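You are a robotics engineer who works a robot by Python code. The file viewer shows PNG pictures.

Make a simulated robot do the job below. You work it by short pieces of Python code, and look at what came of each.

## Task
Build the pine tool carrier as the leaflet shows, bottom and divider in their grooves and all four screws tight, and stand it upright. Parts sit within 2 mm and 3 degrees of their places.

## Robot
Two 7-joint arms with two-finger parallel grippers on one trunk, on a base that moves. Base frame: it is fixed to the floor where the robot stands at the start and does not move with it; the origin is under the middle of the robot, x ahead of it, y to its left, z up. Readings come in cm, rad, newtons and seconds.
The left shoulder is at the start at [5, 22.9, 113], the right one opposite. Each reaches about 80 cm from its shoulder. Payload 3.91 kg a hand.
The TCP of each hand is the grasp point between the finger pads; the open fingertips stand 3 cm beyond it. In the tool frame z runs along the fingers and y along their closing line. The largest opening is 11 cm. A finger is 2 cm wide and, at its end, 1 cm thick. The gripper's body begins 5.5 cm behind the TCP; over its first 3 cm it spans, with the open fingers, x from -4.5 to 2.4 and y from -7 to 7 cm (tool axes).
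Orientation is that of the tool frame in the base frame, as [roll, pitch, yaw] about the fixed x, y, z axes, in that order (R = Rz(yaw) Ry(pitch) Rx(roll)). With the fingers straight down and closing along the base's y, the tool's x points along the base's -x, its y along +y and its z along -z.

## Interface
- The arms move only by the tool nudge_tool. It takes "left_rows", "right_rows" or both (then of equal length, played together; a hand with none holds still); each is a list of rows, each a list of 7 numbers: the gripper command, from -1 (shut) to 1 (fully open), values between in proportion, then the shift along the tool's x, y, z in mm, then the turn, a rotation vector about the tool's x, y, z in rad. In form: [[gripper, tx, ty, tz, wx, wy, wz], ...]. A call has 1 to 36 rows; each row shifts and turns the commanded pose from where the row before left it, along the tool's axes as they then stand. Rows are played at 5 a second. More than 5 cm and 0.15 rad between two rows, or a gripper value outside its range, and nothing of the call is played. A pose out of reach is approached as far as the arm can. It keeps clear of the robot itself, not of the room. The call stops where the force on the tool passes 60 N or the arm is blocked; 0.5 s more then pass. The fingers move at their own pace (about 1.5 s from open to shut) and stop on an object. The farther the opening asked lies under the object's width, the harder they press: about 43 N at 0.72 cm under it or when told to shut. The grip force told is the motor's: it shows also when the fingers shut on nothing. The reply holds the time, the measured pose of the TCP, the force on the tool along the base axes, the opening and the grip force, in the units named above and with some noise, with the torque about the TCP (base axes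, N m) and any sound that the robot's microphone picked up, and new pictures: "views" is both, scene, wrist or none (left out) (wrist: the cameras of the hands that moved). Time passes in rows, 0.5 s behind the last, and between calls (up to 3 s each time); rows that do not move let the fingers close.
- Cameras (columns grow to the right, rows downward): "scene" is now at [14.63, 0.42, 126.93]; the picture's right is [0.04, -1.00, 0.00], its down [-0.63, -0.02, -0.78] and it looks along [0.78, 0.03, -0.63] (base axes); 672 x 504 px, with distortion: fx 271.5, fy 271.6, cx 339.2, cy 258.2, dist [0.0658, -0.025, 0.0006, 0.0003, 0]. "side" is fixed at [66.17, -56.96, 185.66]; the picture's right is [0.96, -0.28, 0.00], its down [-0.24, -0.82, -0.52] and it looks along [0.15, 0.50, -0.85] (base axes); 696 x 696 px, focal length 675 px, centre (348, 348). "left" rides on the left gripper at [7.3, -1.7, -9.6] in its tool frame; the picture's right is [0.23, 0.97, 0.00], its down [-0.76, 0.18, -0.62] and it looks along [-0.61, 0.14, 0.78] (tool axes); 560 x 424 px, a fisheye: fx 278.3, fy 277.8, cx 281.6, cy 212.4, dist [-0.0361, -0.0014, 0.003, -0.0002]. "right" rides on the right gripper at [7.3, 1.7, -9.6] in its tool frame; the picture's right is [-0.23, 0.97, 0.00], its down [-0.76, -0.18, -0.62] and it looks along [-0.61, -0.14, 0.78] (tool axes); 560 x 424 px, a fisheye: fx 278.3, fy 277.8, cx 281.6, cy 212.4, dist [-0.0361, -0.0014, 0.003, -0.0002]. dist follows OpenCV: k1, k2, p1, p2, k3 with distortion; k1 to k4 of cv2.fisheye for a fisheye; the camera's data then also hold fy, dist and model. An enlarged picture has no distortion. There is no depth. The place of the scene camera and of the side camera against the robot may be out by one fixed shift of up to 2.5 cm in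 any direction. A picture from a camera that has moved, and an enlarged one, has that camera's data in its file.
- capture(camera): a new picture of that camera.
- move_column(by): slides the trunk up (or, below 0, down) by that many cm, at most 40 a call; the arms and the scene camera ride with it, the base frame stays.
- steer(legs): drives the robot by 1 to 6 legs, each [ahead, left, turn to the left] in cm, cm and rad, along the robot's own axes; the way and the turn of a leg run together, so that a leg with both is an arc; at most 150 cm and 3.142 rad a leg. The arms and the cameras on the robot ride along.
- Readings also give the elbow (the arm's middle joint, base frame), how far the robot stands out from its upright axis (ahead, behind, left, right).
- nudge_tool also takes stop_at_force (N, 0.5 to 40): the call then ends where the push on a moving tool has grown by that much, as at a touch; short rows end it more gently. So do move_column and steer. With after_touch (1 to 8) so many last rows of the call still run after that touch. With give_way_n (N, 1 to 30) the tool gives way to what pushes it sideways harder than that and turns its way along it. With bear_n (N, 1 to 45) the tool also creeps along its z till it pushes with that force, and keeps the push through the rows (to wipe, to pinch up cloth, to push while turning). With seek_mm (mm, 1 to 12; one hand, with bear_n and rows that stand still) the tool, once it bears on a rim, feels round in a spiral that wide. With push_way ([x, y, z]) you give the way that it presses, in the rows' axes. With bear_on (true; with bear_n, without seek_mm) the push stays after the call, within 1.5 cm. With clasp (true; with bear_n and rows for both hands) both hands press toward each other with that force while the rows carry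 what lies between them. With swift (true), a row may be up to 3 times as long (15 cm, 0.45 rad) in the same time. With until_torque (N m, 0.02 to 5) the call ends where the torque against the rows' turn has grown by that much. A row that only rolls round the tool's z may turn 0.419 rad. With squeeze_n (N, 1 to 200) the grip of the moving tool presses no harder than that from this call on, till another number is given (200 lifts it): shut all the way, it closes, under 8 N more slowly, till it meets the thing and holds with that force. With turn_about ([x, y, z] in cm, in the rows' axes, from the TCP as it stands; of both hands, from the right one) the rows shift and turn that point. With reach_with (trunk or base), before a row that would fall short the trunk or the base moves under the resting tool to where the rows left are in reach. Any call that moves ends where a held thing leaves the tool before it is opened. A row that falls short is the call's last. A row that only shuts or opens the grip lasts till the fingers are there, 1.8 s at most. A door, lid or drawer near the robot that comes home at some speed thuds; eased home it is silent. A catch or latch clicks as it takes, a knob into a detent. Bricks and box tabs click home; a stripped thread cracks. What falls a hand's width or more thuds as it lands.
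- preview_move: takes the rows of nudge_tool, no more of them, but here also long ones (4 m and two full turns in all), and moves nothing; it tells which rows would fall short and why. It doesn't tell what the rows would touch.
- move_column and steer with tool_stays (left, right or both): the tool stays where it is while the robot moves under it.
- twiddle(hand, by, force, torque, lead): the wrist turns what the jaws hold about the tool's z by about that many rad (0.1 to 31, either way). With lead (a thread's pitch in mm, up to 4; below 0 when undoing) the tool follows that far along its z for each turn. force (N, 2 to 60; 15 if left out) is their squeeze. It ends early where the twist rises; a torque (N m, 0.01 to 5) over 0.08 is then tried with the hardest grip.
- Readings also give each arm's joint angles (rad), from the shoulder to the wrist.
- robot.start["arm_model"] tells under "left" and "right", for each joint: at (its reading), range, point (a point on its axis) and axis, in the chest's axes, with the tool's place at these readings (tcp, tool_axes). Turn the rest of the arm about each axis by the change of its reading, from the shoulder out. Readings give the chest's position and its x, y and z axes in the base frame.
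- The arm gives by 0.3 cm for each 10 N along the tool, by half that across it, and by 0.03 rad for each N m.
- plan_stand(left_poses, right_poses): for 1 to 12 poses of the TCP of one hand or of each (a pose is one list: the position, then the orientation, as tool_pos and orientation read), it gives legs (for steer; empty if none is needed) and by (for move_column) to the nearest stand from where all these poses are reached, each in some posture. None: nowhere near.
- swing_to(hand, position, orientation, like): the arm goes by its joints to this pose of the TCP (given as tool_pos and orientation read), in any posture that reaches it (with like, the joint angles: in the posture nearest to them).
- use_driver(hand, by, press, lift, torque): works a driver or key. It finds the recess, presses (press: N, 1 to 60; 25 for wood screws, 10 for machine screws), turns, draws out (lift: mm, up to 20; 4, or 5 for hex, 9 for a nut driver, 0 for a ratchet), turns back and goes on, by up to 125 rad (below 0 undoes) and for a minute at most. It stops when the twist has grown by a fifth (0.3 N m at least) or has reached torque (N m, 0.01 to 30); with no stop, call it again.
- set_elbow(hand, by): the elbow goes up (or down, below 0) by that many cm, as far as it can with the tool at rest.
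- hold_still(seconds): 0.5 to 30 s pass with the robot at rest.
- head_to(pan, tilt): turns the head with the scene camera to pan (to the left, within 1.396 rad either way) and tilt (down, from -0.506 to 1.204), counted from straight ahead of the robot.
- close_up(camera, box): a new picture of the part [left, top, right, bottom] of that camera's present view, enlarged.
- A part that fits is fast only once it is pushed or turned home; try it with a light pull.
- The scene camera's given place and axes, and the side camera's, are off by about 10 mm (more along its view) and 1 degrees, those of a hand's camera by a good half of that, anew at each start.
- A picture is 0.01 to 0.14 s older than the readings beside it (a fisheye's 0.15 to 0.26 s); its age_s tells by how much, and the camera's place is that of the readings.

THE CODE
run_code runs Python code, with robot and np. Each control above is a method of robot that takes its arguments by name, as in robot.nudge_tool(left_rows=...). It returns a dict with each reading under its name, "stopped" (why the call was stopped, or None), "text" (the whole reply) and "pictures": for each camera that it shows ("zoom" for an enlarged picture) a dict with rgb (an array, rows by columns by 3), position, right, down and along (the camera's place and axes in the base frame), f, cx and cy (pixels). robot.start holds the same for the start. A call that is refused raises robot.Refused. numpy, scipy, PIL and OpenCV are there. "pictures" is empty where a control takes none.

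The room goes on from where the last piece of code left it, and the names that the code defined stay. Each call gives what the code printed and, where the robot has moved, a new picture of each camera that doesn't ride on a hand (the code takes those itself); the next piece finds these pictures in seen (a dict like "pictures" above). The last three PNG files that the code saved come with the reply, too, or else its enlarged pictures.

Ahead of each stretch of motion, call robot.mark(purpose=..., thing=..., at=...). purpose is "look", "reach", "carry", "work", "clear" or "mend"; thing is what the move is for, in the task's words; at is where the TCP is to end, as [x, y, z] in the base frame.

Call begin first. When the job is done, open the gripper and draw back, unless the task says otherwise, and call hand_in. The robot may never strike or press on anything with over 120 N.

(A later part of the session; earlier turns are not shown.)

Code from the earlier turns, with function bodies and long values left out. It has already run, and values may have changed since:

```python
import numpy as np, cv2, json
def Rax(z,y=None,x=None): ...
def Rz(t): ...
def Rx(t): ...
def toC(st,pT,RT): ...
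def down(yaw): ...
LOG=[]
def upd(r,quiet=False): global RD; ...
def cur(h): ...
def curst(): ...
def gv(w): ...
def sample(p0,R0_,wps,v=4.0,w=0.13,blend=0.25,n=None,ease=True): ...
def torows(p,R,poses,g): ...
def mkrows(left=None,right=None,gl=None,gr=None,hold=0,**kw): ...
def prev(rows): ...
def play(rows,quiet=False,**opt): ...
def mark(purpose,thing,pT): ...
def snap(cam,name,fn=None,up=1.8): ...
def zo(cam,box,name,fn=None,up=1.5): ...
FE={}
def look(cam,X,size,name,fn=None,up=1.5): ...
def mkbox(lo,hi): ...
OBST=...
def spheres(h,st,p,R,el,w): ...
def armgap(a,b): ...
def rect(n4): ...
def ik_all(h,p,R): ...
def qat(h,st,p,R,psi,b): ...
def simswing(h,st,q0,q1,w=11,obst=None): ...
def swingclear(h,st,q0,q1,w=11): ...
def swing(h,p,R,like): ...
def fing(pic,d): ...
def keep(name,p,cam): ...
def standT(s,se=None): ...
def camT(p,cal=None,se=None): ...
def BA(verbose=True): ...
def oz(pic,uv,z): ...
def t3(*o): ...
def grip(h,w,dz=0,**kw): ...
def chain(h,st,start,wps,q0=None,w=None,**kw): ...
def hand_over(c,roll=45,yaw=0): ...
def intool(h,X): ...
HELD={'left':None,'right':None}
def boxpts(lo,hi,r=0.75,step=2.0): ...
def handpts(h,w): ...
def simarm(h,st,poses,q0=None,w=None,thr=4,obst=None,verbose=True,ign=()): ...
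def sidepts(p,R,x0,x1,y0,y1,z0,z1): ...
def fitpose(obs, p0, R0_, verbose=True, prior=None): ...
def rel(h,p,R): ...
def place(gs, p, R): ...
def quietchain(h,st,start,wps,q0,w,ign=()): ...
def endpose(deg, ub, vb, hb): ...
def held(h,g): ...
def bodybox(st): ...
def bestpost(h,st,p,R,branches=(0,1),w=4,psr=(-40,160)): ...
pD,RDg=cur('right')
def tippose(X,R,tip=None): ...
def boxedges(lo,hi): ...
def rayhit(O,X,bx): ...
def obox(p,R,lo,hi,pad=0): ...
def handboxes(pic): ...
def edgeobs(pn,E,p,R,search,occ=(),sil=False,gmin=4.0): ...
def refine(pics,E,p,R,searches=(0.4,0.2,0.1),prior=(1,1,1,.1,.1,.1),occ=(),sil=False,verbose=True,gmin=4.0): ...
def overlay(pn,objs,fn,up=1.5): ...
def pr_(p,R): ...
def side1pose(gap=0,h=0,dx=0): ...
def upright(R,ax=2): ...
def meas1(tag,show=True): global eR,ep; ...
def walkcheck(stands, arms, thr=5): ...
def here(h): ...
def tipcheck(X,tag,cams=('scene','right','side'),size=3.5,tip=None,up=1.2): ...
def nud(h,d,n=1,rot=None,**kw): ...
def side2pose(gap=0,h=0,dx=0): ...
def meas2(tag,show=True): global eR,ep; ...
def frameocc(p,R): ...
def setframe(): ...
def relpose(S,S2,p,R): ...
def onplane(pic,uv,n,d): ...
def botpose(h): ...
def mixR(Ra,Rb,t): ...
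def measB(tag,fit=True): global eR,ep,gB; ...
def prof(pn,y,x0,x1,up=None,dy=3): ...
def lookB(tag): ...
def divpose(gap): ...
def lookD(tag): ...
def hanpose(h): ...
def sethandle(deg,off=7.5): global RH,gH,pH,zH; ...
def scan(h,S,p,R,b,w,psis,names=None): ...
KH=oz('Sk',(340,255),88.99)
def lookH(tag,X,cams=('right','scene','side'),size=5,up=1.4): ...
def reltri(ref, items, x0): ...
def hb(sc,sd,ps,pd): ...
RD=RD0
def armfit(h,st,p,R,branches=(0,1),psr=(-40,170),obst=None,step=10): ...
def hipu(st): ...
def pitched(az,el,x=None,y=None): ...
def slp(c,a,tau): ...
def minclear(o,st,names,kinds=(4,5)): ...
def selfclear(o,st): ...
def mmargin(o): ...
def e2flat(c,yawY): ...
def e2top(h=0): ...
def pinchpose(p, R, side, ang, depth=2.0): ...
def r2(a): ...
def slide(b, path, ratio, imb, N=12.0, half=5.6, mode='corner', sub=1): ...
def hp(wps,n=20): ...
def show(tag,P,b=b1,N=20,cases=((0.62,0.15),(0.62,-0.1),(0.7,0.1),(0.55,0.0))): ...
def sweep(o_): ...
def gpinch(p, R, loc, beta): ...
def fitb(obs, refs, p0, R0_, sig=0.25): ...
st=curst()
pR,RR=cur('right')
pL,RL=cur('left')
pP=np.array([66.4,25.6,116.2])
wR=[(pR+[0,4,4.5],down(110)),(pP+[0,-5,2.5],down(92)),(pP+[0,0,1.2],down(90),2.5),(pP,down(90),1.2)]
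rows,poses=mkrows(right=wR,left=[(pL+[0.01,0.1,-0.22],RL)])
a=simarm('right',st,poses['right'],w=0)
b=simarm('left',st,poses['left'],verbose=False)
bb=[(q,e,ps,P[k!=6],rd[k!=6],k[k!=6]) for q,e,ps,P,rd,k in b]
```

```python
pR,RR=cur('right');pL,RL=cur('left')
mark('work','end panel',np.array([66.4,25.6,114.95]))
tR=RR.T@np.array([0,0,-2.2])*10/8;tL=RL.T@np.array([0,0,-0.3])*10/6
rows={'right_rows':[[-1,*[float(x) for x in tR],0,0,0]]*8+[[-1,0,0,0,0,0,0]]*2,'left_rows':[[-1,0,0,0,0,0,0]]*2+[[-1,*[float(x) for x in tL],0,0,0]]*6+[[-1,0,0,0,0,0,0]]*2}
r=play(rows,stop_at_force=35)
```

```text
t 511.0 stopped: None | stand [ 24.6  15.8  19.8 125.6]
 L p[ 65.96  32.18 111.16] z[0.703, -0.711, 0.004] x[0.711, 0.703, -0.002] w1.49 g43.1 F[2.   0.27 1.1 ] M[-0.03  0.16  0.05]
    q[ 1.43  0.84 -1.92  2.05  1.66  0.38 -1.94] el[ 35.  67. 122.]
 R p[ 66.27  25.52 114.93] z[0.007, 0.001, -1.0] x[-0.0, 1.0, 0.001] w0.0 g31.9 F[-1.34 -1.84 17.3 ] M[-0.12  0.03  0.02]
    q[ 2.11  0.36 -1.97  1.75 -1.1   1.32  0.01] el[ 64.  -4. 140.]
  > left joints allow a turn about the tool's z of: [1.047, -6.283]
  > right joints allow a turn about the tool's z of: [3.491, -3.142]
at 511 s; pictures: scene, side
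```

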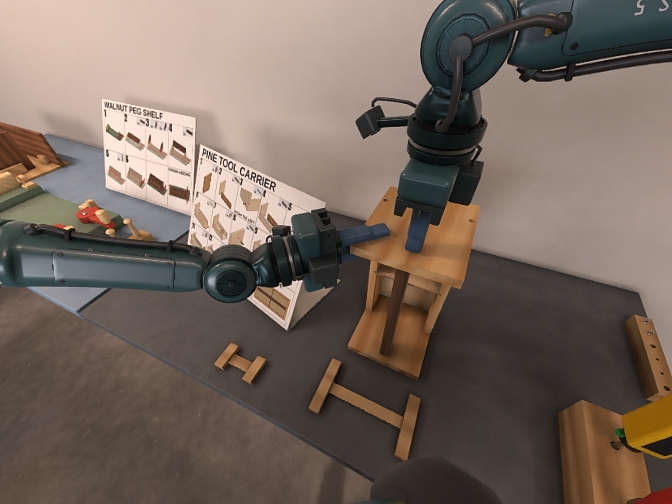

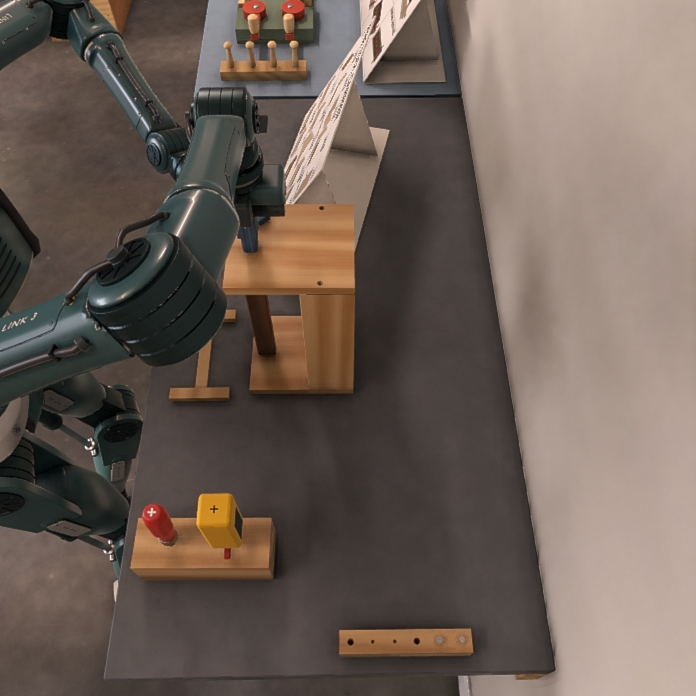

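```python
zo('side',[285,255,365,335],'g5side','a.png',1.2)
zo('scene',[345,165,505,305],'g5sc','b.png',1.6)
zo('left',[250,0,330,130],'g5L','c.png',1.5)
```

```text
at 511 s; pictures: a.png, b.png, c.png
```

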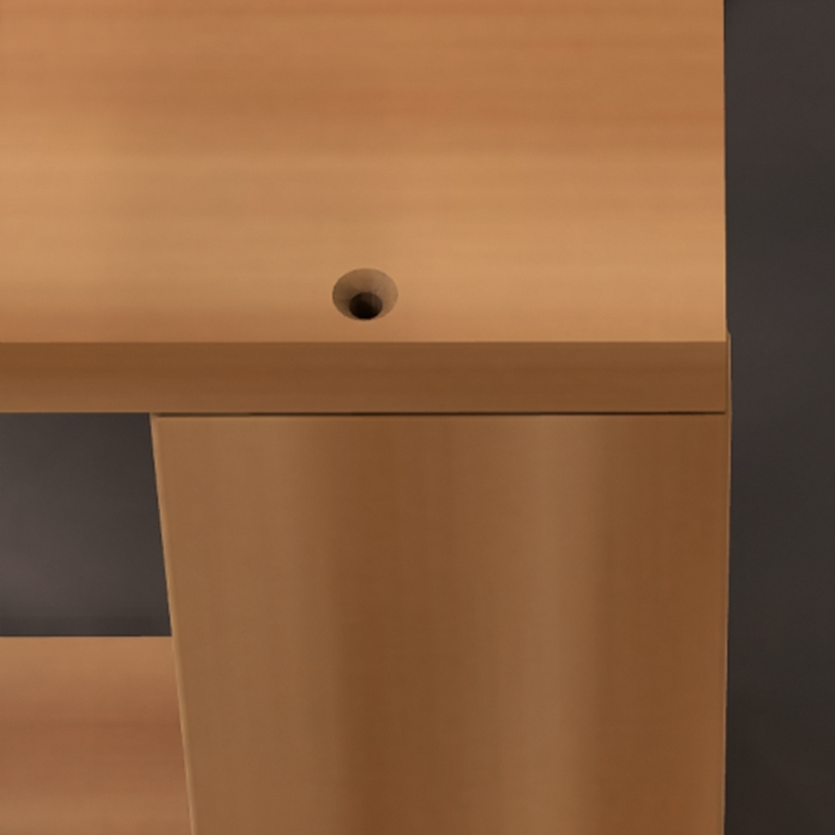

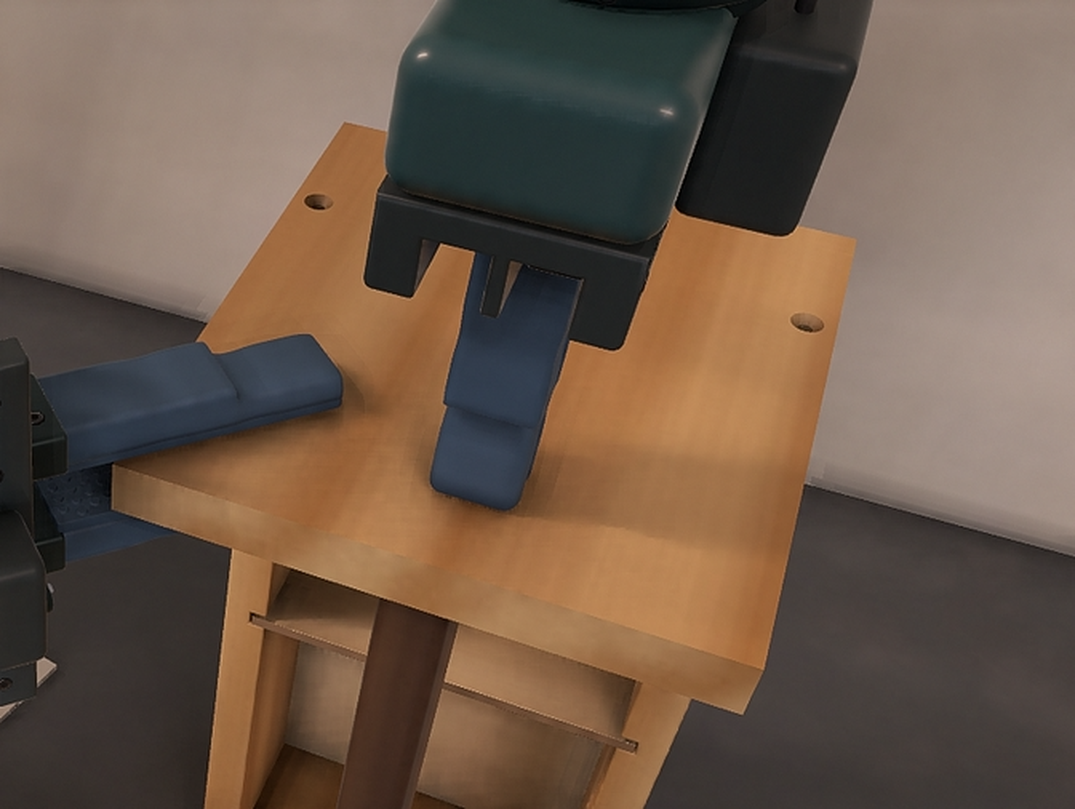

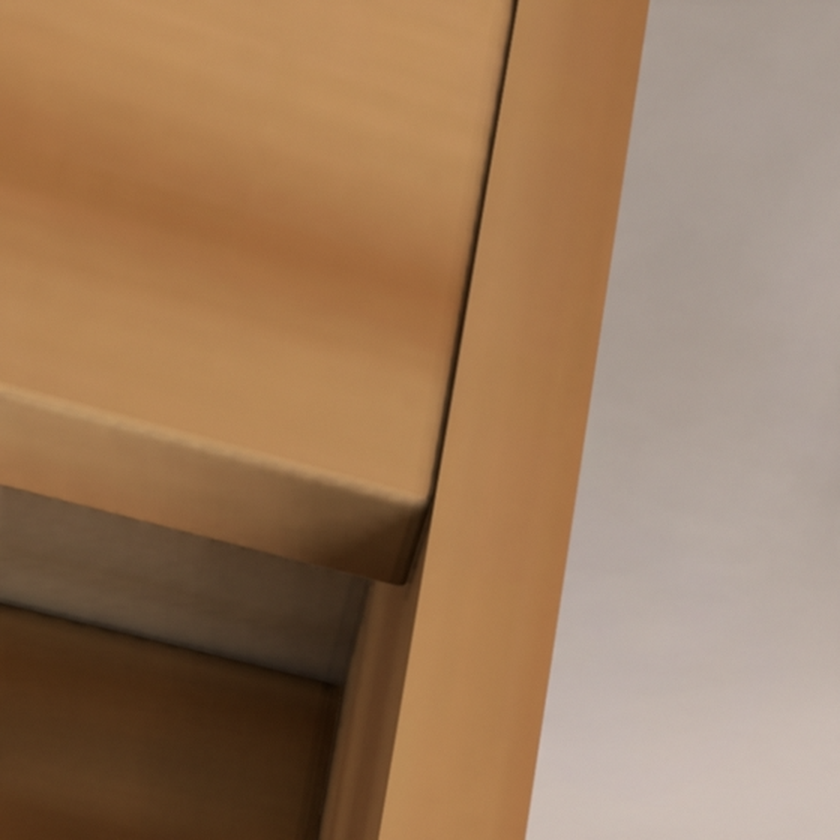

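```python
r=upd(robot.nudge_tool(right_rows=[[-1,0,0,0,0,0,0]]*7,bear_n=42))
```

```text
t 512.6 stopped: None | stand [ 24.4  15.8  19.8 125.6]
 L p[ 65.9   32.21 111.15] z[0.703, -0.711, 0.002] x[0.711, 0.703, 0.0] w1.49 g43.1 F[3.77 3.17 0.4 ] M[-0.02  0.17  0.06]
    q[ 1.43  0.84 -1.92  2.05  1.67  0.38 -1.94] el[ 34.  67. 122.]
 R p[ 66.21  25.53 114.91] z[0.016, 0.004, -1.0] x[-0.001, 1.0, 0.004] w0.0 g32.2 F[-0.32 -6.44 41.  ] M[-0.32  0.04  0.14]
    q[ 2.11  0.36 -1.97  1.75 -1.11  1.32  0.01] el[ 64.  -4. 140.]
  > right joints allow a turn about the tool's z of: [3.316, -3.142]
at 513 s; pictures: scene, side
```

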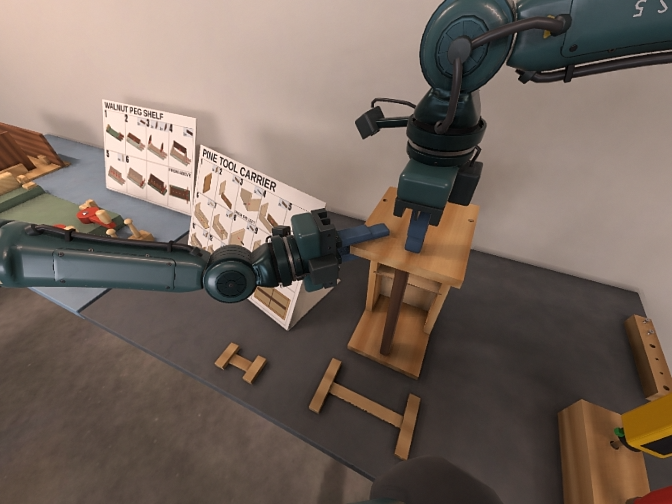

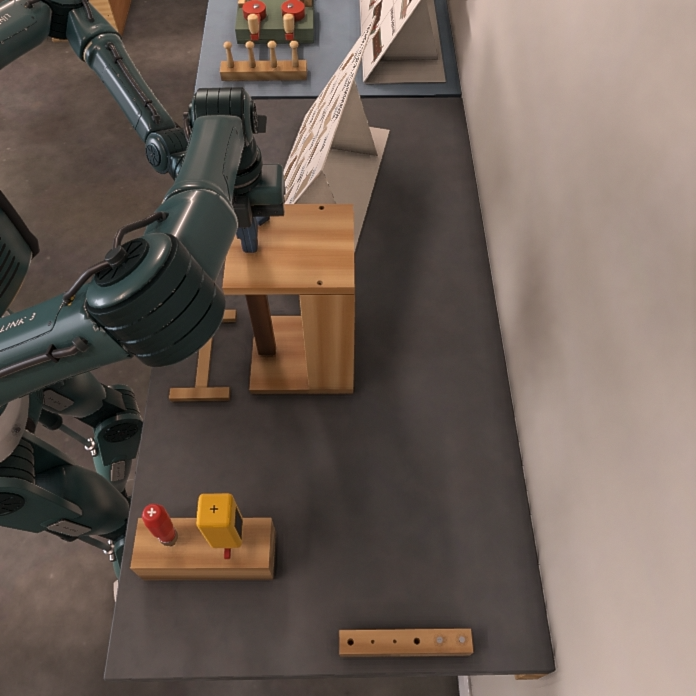

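```python
zo('side',[208,175,368,335],'g6side','a.png',1.5)
zo('scene',[345,165,505,305],'g6sc','b.png',1.6)
zo('left',[250,0,330,130],'g6L','c.png',1.5)
```

```text
at 513 s; pictures: a.png, b.png, c.png
```

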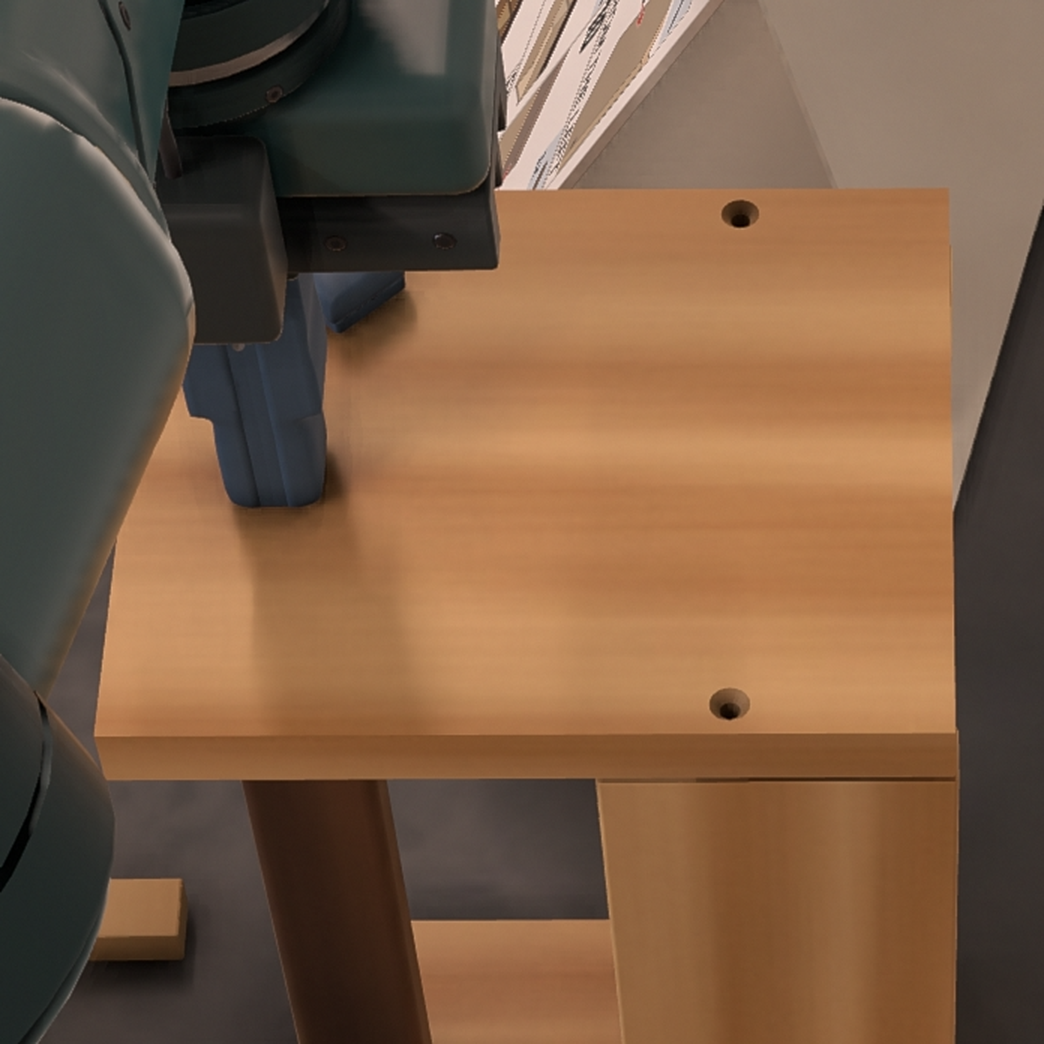

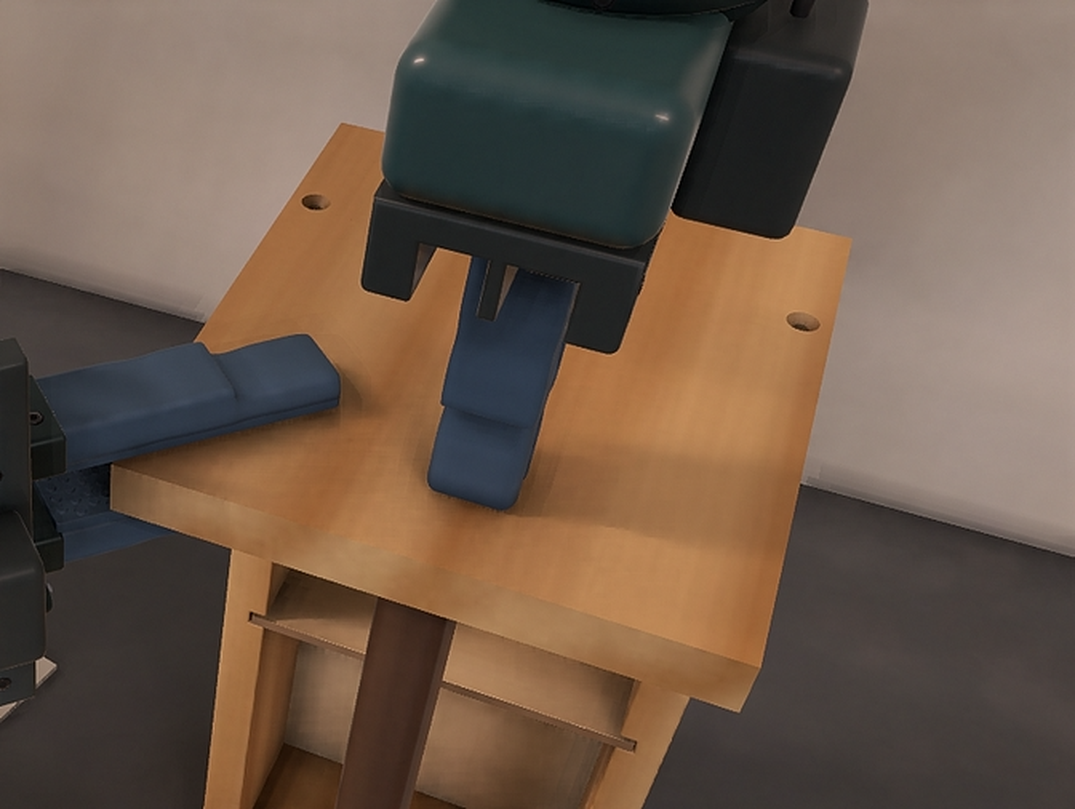

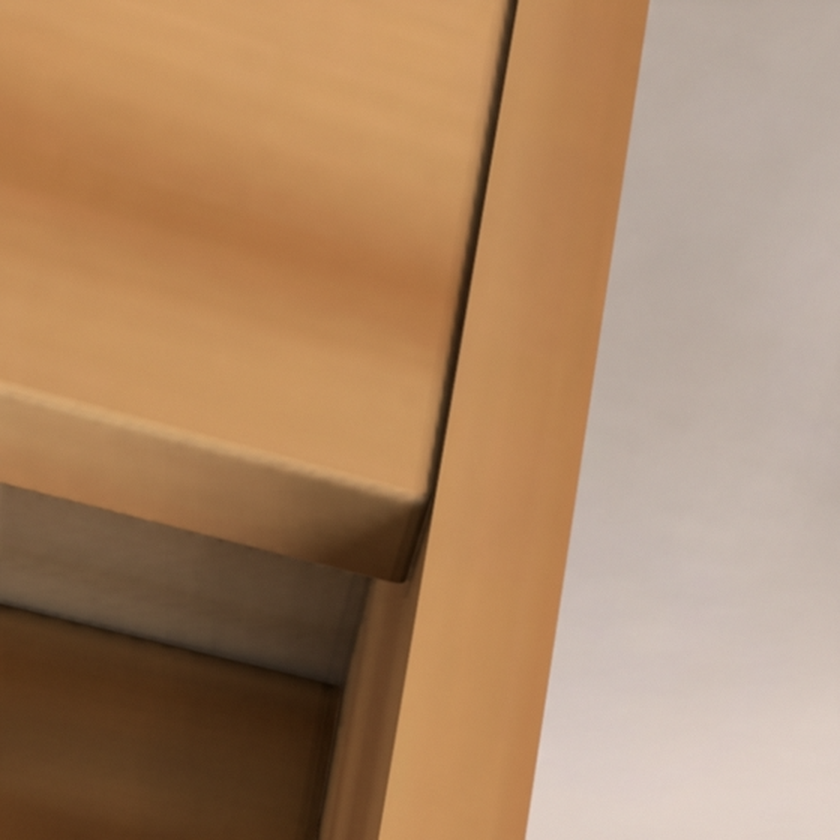

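```python
OBST['top']=mkbox([63.05,18.5,110.45],[80.55,33.5,111.95]);OBST['handle']=mkbox([64.1,25.0,83.5],[67.3,27.1,110.45]);HELD['left']=None
st=(24.8,15.9,19.9,125.7);pL,RL=cur('left')
HG=np.array([65.72,26.05,97.0])
def Rh(pitch,cam): 
    e=np.radians(pitch);z=np.array([np.cos(e),0,-np.sin(e)]);return Rz(-0.003)@Rax(z,y=[0,-cam,0])
for cam in (1,-1):
    print('cam',cam,Rh(0,cam)[:,0])
    for pitch,P_ in ((0,HG-[6,0,0]),(0,HG),(-10,HG),(40,np.array([70,26,103.])),(85,np.array([78,26,97.]))):
        Q,m,el=ik_all('left',*toC(st,P_,Rh(pitch,cam)))
        print('  ',pitch,[(psi,np.round(Q[psi+180,1],1).tolist(),round(float(m[psi+180,1]),2)) for psi in (70,100,130)])
```

```text
cam 1 [0. 0. 1.]
   0 [(70, [0.5, 0.4, -1.6, 2.0, 2.0, 1.2, 1.6], 0.53), (100, [0.9, 0.3, -2.1, 2.0, 2.3, 1.6, 1.8], 0.4), (130, [1.3, 0.0, -2.4, 2.0, 2.6, 1.9, 2.2], 0.1)]
   0 [(70, [0.5, 0.4, -1.5, 1.8, 2.1, 1.1, 1.6], 0.68), (100, [1.0, 0.3, -2.0, 1.8, 2.3, 1.5, 1.9], 0.52), (130, [1.3, 0.0, -2.4, 1.8, 2.7, 1.7, 2.2], 0.2)]
   -10 [(70, [0.5, 0.3, -1.5, 1.7, 1.8, 1.1, 1.8], 0.73), (100, [0.9, 0.3, -2.0, 1.7, 2.1, 1.5, 2.0], 0.51), (130, [1.2, 0.0, -2.4, 1.7, 2.5, 1.8, 2.2], 0.17)]
   40 [(70, [0.9, 0.2, -1.2, 1.9, -3.0, 1.5, 1.0], -0.11), (100, [1.3, 0.3, -1.7, 1.9, -2.7, 1.4, 1.5], 0.12), (130, [1.7, 0.1, -2.1, 1.9, -2.6, 1.2, 1.9], 0.29)]
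   85 [(70, [1.2, -0.2, -1.2, 0.9, -2.2, 1.6, 0.6], 0.21), (100, [1.4, -0.1, -1.6, 0.9, -1.8, 1.4, 0.7], 0.25), (130, [1.6, -0.2, -2.0, 0.9, -1.3, 1.2, 0.7], 0.2)]
cam -1 [ 0.  0. -1.]
   0 [(70, [0.5, 0.4, -1.6, 2.0, 2.0, 1.2, -1.5], 0.53), (100, [0.9, 0.3, -2.1, 2.0, 2.3, 1.6, -1.3], 0.4), (130, [1.3, 0.0, -2.4, 2.0, 2.6, 1.9, -1.0], 0.1)]
   0 [(70, [0.5, 0.4, -1.5, 1.8, 2.1, 1.1, -1.5], 0.68), (100, [1.0, 0.3, -2.0, 1.8, 2.3, 1.5, -1.3], 0.52), (130, [1.3, 0.0, -2.4, 1.8, 2.7, 1.7, -0.9], 0.2)]
   -10 [(70, [0.5, 0.3, -1.5, 1.7, 1.8, 1.1, -1.3], 0.73), (100, [0.9, 0.3, -2.0, 1.7, 2.1, 1.5, -1.2], 0.51), (130, [1.2, 0.0, -2.4, 1.7, 2.5, 1.8, -0.9], 0.17)]
   40 [(70, [0.9, 0.2, -1.2, 1.9, -3.0, 1.5, -2.1], -0.11), (100, [1.3, 0.3, -1.7, 1.9, -2.7, 1.4, -1.7], 0.12), (130, [1.7, 0.1, -2.1, 1.9, -2.6, 1.2, -1.3], 0.29)]
   85 [(70, [1.2, -0.2, -1.2, 0.9, -2.2, 1.6, -2.6], 0.21), (100, [1.4, -0.1, -1.6, 0.9, -1.8, 1.4, -2.5], 0.25), (130, [1.6, -0.2, -2.0, 0.9, -1.3, 1.2, -2.5], 0.2)]
at 513 s; pictures: none, as the robot has not moved
```

```python
zo('side',[180,480,270,570],'dr1','a.png',1.2)
zo('side',[405,615,480,665],'sc_a','b.png',1.4)
print(pD,RDg,KH,FE['y_top'],FE['yp_tl'],FE['yp_tr'],FE['yp_bl'],FE['yp_br'])
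RD0=RD
for i,L_ in enumerate(LOG):
    t=L_.get('text','')
    if 'driver' in t or 'come to a stand' in t or 'magnet' in t or 'turned' in t:
        print(i,L_['clock'],L_['right_wrist_torque'],L_['right_force'],[k+': '+str(v) for k,v in L_.items() if k not in ('text',) and not any(s in k for s in ('left','right_','chest','stands','trunk','robot x','head','clock'))])
```

```text
[63.27 -8.52 99.81] [[-0.01  1.    0.  ]
 [ 1.    0.01  0.  ]
 [ 0.    0.   -1.  ]] [63.3  -8.57 88.99] [ 63.26  -8.65 104.64] [ 61.3   -7.38 101.51] [ 61.28  -9.99 101.53] [61.26 -7.33 95.12] [61.27 -9.92 95.09]
43 155.0 [-0.02, 0.02, -0.01] [0.0, -0.4, -2.6] ['stopped: None', 'turned: 0.0']
53 207.5 [-0.02, -0.07, 0.0] [0.9, 0.9, -3.2] ['stopped: the driver has come to a stand: the screw is home, or wants a harder push', 'turned: 0.0']
61 263.8 [0.01, 0.02, -0.01] [-0.9, -0.7, -2.7] ['stopped: None', 'turned: 0.0']
72 315.6 [-0.03, -0.07, 0.05] [0.4, -0.7, -2.9] ['stopped: the driver has come to a stand: the screw is home, or wants a harder push', 'turned: 0.0']
at 513 s; pictures: a.png, b.png
```

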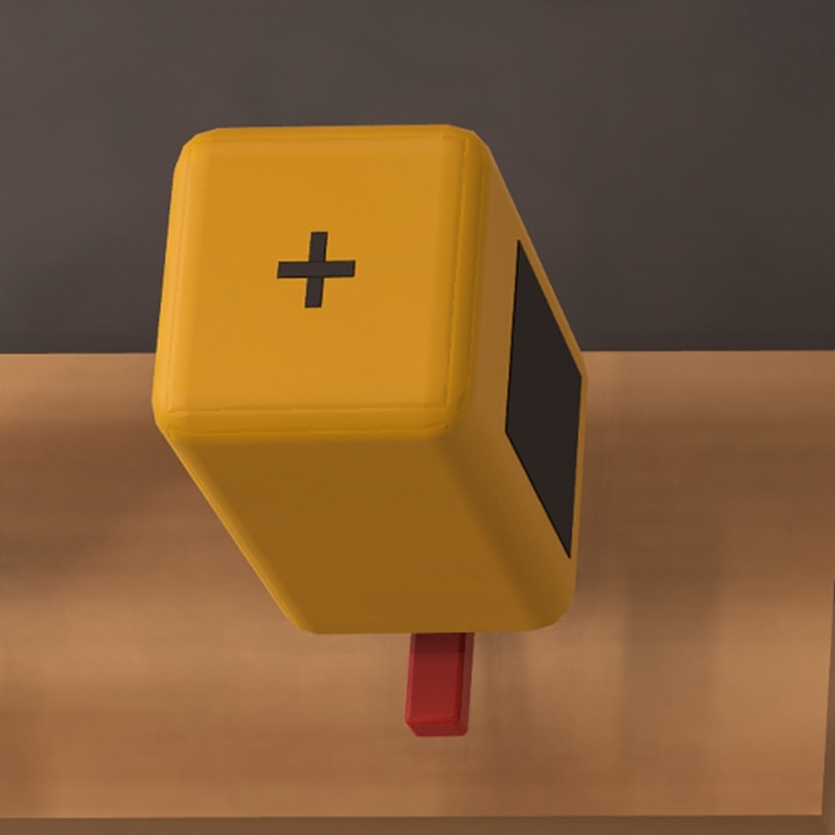

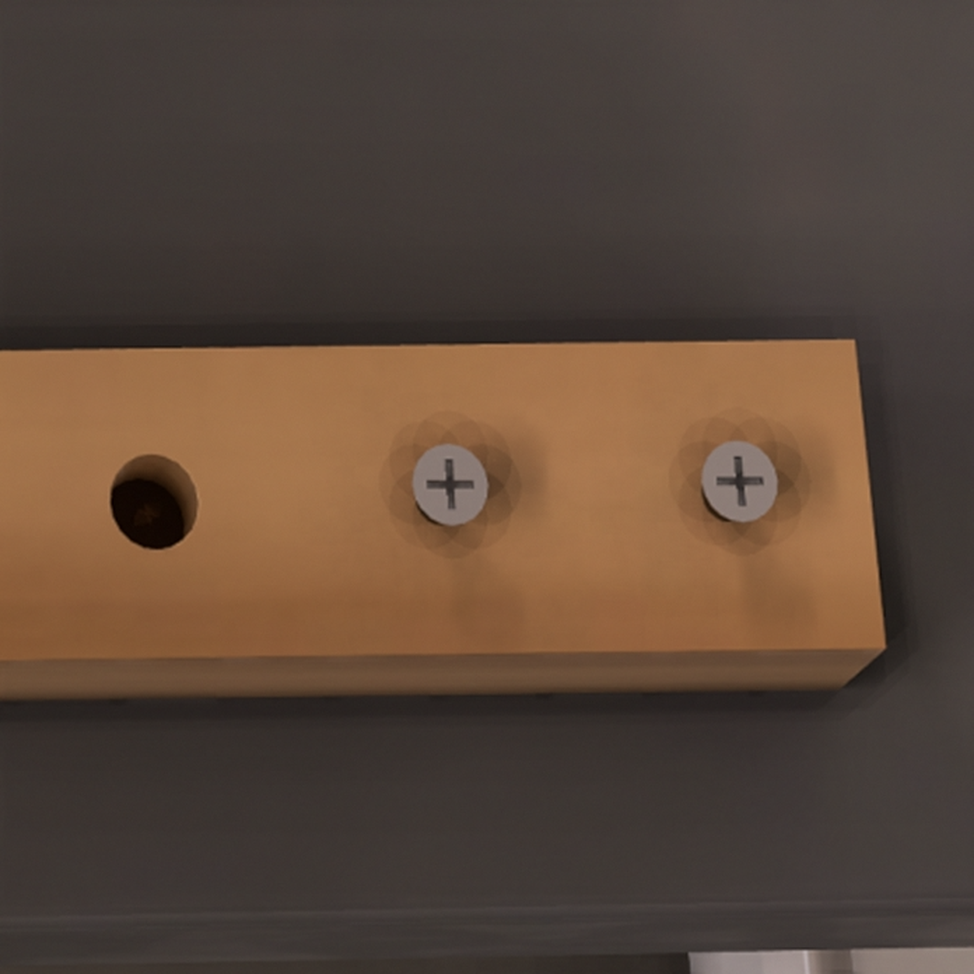

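```python
yt=oz('dr1',(316.5,269.5),104.64);a_=oz('dr1',(277,270),104.64);b_=oz('dr1',(355,268),104.64);print(yt,np.degrees(np.arctan2(*(b_-a_)[[1,0]])))
SC3=oz('sc_a',(450,484),85.97);SC4=oz('sc_a',(740,481),85.97);print(SC3,SC4,oz('sc_a',(154,501),85.1))
RD0=RD;RD=dict(robot.start)
for i,L_ in enumerate(LOG[:75]):
    RD={**RD,**L_}
    if 36<=i<=45 or 50<=i<=54 or 57<=i<=62 or 70<=i<=73:
        pr,Rr=cur('right');print(i,RD['clock'],np.round(curst(),0),'R',np.round(pr,2),'z',np.round(Rr[:,2],2),'x',np.round(Rr[:,0],2),RD['right_width'],np.round(RD['right_joint angles'],2))
RD=RD0
print(LOG[43]['text'][:300]);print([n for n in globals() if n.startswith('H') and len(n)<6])
```

```text
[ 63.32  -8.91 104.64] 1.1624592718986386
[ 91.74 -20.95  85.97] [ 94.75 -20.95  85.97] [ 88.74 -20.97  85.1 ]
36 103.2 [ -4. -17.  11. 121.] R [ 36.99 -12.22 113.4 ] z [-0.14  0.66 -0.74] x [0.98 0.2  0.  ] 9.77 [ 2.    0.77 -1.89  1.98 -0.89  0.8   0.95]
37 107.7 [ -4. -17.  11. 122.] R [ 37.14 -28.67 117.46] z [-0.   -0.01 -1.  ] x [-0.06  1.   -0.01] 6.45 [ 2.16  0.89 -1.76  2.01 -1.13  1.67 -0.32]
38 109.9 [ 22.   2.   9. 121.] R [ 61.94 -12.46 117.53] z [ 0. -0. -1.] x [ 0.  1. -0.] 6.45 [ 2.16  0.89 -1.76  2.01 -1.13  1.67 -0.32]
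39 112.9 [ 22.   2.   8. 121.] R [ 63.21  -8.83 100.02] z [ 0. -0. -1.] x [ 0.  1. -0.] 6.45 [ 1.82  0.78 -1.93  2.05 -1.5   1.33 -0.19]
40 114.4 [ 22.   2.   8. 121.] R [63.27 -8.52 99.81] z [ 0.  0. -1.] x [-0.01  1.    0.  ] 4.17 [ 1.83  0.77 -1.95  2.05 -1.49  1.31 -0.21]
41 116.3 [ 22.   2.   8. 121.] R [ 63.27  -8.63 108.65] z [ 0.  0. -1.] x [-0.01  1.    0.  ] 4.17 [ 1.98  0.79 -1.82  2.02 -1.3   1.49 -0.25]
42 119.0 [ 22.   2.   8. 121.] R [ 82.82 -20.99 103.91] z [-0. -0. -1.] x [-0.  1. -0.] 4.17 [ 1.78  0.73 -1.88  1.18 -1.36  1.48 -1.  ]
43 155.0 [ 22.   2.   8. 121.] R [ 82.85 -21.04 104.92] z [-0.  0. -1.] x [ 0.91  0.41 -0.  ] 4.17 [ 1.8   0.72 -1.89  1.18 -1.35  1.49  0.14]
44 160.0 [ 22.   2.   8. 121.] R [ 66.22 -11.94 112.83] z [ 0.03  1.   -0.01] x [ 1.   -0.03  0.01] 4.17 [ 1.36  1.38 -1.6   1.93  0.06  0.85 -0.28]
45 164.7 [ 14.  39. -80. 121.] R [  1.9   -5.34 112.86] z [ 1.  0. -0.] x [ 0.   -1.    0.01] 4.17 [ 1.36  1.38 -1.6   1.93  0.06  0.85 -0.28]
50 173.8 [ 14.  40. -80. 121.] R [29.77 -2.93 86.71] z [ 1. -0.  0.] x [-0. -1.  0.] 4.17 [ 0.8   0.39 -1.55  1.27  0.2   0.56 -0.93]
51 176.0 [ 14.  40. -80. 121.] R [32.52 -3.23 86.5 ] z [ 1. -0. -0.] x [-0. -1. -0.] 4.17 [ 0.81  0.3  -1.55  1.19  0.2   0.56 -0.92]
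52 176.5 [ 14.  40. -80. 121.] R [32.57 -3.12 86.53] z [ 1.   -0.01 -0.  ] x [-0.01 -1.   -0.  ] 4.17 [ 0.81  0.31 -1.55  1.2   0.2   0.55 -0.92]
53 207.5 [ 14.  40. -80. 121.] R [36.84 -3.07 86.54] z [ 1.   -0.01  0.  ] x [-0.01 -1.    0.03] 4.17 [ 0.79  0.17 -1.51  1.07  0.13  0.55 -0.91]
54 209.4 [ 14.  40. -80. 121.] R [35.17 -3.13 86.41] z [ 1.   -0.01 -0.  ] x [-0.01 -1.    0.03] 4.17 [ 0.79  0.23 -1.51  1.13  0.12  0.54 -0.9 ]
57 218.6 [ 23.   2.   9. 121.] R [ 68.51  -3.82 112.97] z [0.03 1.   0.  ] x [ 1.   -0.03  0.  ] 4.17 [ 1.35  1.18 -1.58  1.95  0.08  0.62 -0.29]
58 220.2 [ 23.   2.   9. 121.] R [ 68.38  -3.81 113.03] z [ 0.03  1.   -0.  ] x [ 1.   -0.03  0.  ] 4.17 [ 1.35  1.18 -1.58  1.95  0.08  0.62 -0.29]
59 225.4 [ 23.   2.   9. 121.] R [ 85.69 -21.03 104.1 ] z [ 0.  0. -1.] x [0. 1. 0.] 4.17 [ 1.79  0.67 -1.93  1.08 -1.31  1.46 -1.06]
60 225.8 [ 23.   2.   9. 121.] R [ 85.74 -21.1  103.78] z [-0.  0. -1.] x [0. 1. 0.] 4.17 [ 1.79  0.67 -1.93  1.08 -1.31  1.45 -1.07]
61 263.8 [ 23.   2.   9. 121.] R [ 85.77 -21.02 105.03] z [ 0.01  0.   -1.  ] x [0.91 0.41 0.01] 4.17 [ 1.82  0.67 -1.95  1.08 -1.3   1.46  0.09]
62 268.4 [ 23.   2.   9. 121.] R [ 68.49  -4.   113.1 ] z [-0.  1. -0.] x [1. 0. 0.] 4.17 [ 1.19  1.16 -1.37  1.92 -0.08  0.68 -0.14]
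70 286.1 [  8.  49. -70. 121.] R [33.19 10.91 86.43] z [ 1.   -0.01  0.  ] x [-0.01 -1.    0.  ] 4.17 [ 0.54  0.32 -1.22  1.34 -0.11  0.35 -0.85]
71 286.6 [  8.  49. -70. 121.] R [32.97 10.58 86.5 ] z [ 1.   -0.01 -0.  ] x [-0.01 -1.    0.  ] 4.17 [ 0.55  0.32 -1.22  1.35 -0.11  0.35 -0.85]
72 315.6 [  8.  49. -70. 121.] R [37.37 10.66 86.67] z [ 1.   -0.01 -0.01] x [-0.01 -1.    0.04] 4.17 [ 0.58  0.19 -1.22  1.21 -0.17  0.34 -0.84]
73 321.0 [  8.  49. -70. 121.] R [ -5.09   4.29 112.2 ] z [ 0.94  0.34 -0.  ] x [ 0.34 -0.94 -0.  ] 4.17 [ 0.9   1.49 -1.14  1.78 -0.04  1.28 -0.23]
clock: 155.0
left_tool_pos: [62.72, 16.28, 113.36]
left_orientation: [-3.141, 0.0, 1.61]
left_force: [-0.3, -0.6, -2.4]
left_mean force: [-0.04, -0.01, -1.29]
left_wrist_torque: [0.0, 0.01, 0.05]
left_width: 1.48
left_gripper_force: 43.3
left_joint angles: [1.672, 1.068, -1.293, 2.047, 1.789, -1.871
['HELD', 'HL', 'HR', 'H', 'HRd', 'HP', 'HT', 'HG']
at 513 s; pictures: none, as the robot has not moved
```

```python
mark('look','driver',cur('right')[0])
r=upd(robot.head_to(pan=-0.45,tilt=0.78),quiet=True)
```

```text
at 514 s; pictures: scene, side
```

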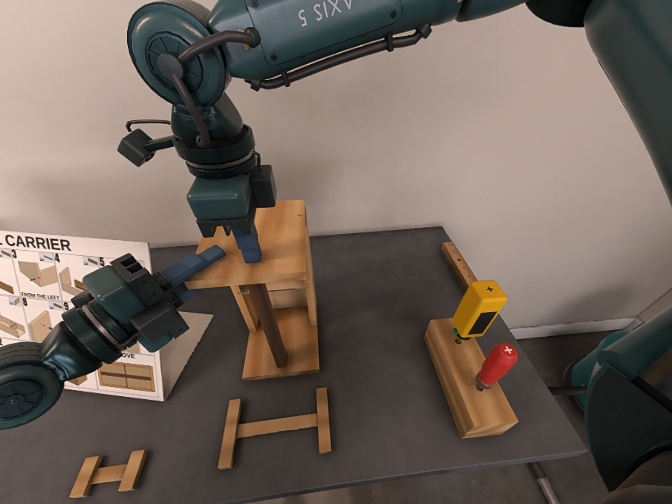

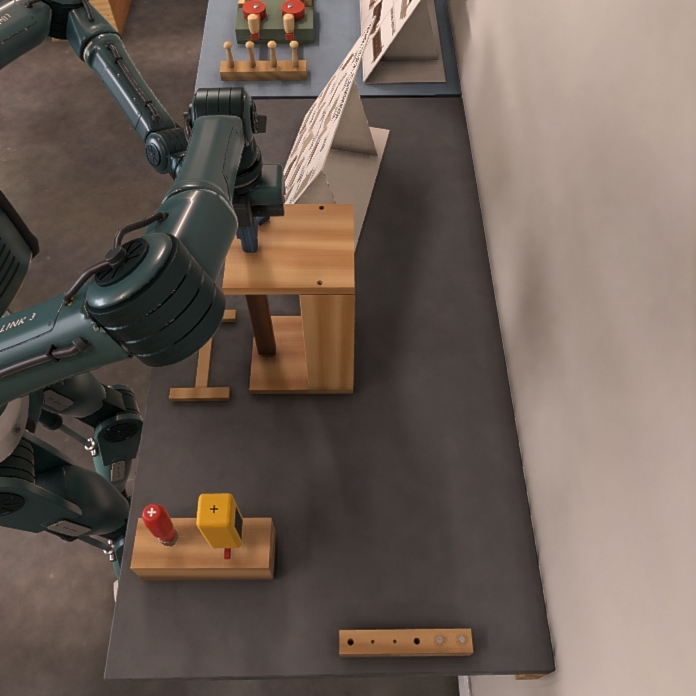

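```python
look('scene',np.array([63.3,-8.7,96.5]),14,'dr2','a.png',1.6)
```

```text
at 514 s; pictures: a.png
```

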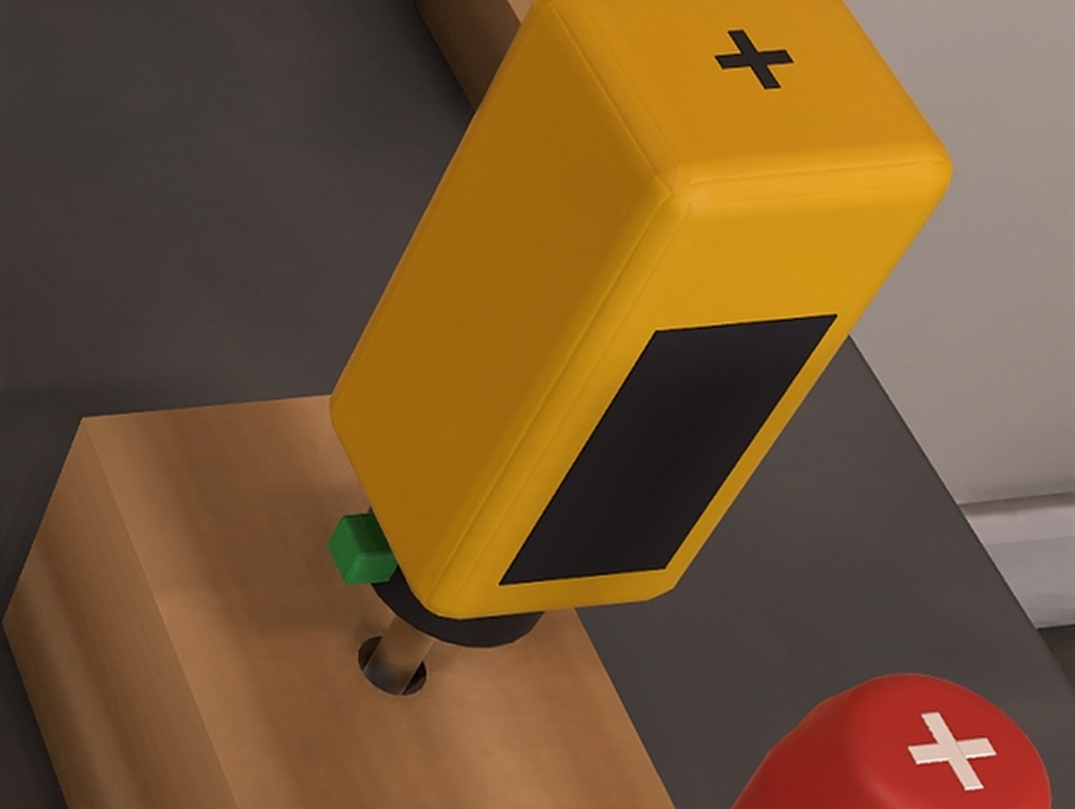

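```python
yt2,_=t3(('dr1',(316.5,269.5)),('dr2',(754,59.5)));print(yt2,_,oz('dr2',(392,665),88.99))
pad=[onplane('dr2',uv,[1,0,0],yt2[0]-2.0) for uv in [(656,331),(837,315),(500,584),(667,568)]];print(np.round(pad,2))
tp=(pad[0]+pad[1])/2;bt=(pad[2]+pad[3])/2;lean=(bt-tp)[1]/(tp-bt)[2];print(tp,bt,lean)
```

```text
[ 63.29  -8.9  104.57] [0.01, 0.01] [63.22 -8.54 88.99]
[[ 61.29  -7.72 101.38]
 [ 61.29 -10.3  101.36]
 [ 61.29  -7.61  94.93]
 [ 61.29 -10.22  94.92]]
[ 61.29  -9.01 101.37] [61.29 -8.92 94.93] 0.013620840254934315
at 514 s; pictures: none, as the robot has not moved
```

```python
st=curst();pR,RR=cur('right')
RD2=Rx(0.015)@down(91);pD2=np.array([63.29,-8.88,99.8]);print(RD2[:,2])
off=np.array([0,0,1.95]);Rc0=down(90)
wR=[(pR+[0,-0.5,3],RR,2.5),(np.array([64.5,8,118.]),RD2),(pD2+[0,1,12],RD2),(pD2-8.7*RD2[:,2],RD2,2.0)]
o,e,q=chain('right',st,(pR,RR),wR+[(pD2,RD2)],w=6.5,thr=3)
ps=sample(pR,Rc0,[(w[0]+off,)+tuple(w[1:]) for w in wR]);rr=torows(pR,Rc0,ps,6.5)
for k in (0,1): rr[k][0]=-1.0
n=len(rr);rows={'right_rows':rr,'left_rows':[[-1.0,0,0,0,0,0,0]]*3+[[gv(3.2),0,0,0,0,0,0]]*(n-3)};print(n);prev(rows)
mark('reach','driver',pD2);r=play(rows)
```

```text
[ 0.    0.01 -1.  ]
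right n 17 end q [ 2.25  1.7  -2.47  2.33 -1.78  1.45 -0.56] el [ 46. -34. 123.] psi 78 min margin 0.06 maxstep 0.15 {('handle', 'finger'): (2.3, 0), ('top', 'finger'): (0.5, 0), ('yel', 'finger'): (1.0, 13), ('red', 'finger'): (2.0, 15), ('yel', 'body'): (0.6, 16)}
15
preview: every row is in reach
t 517.3 stopped: None | stand [ 24.9  16.   19.8 125.7]
 L p[ 66.09  32.16 111.15] z[0.699, -0.715, -0.0] x[0.715, 0.699, -0.004] w3.18 g0.1 F[ 0.43 -0.4   0.4 ] M[ 0.    0.02 -0.01]
    q[ 1.44  0.84 -1.92  2.05  1.65  0.38 -1.93] el[ 35.  67. 122.]
 R p[ 63.44  -8.8  108.4 ] z[0.0, 0.017, -1.0] x[-0.017, 1.0, 0.017] w6.48 g0.2 F[-0.54  0.05  0.4 ] M[-0.01 -0.02  0.01]
    q[ 2.24  1.72 -2.12  2.37 -1.55  1.7  -0.56] el[ 46. -34. 123.]
  > left joints allow a turn about the tool's z of: [1.047, -6.283]
  > right joints allow a turn about the tool's z of: [3.491, -2.443]
at 517 s; pictures: scene, side
```

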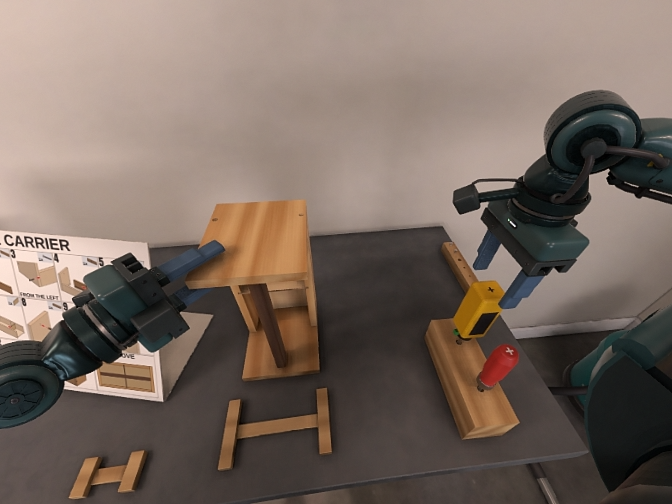

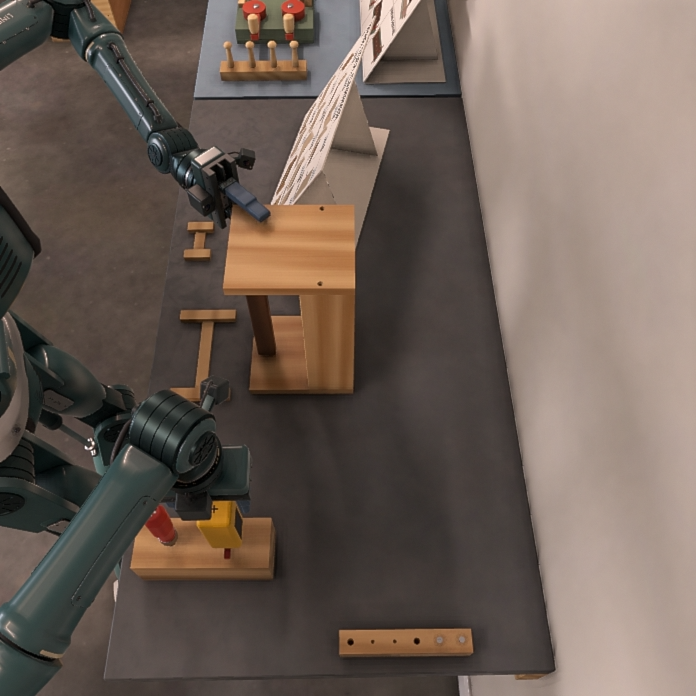

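```python
pR,RR=cur('right')
rows,poses=mkrows(right=[(pD2-4*RD2[:,2],RD2,2.0),(pD2,RD2,1.5)],gr=6.5);prev(rows)
r=play(rows)
```

```text
preview: every row is in reach
t 519.4 stopped: None | stand [ 24.8  16.   19.8 126. ]
 L p[ 66.09  32.17 111.11] z[0.699, -0.715, -0.0] x[0.715, 0.699, -0.002] w3.18 g0.1 F[-0.06  0.19 -0.3 ] M[0.05 0.   0.01]
    q[ 1.43  0.83 -1.93  2.04  1.64  0.38 -1.92] el[ 35.  67. 122.]
 R p[63.35 -8.97 99.79] z[0.0, 0.017, -1.0] x[-0.017, 1.0, 0.017] w6.48 g0.1 F[-0.51 -0.77  0.2 ] M[-0.02  0.03  0.  ]
    q[ 1.92  1.69 -2.19  2.33 -1.78  1.4  -0.57] el[ 46. -33. 124.]
  > right joints allow a turn about the tool's z of: [3.491, -2.443]
at 519 s; pictures: scene, side
```

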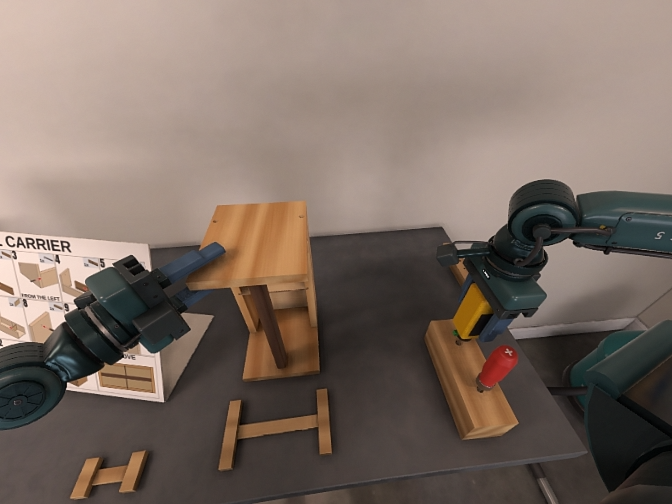

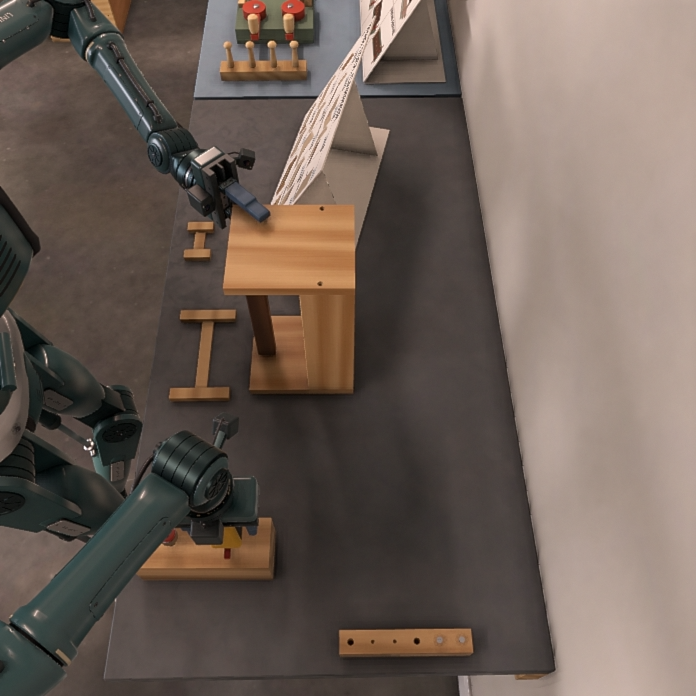

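```python
look('scene',np.array([63.3,-8.7,99]),14,'dr3','a.png',1.6)
snap('right','dr3R','b.png',1.5)
```

```text
at 519 s; pictures: a.png, b.png
```

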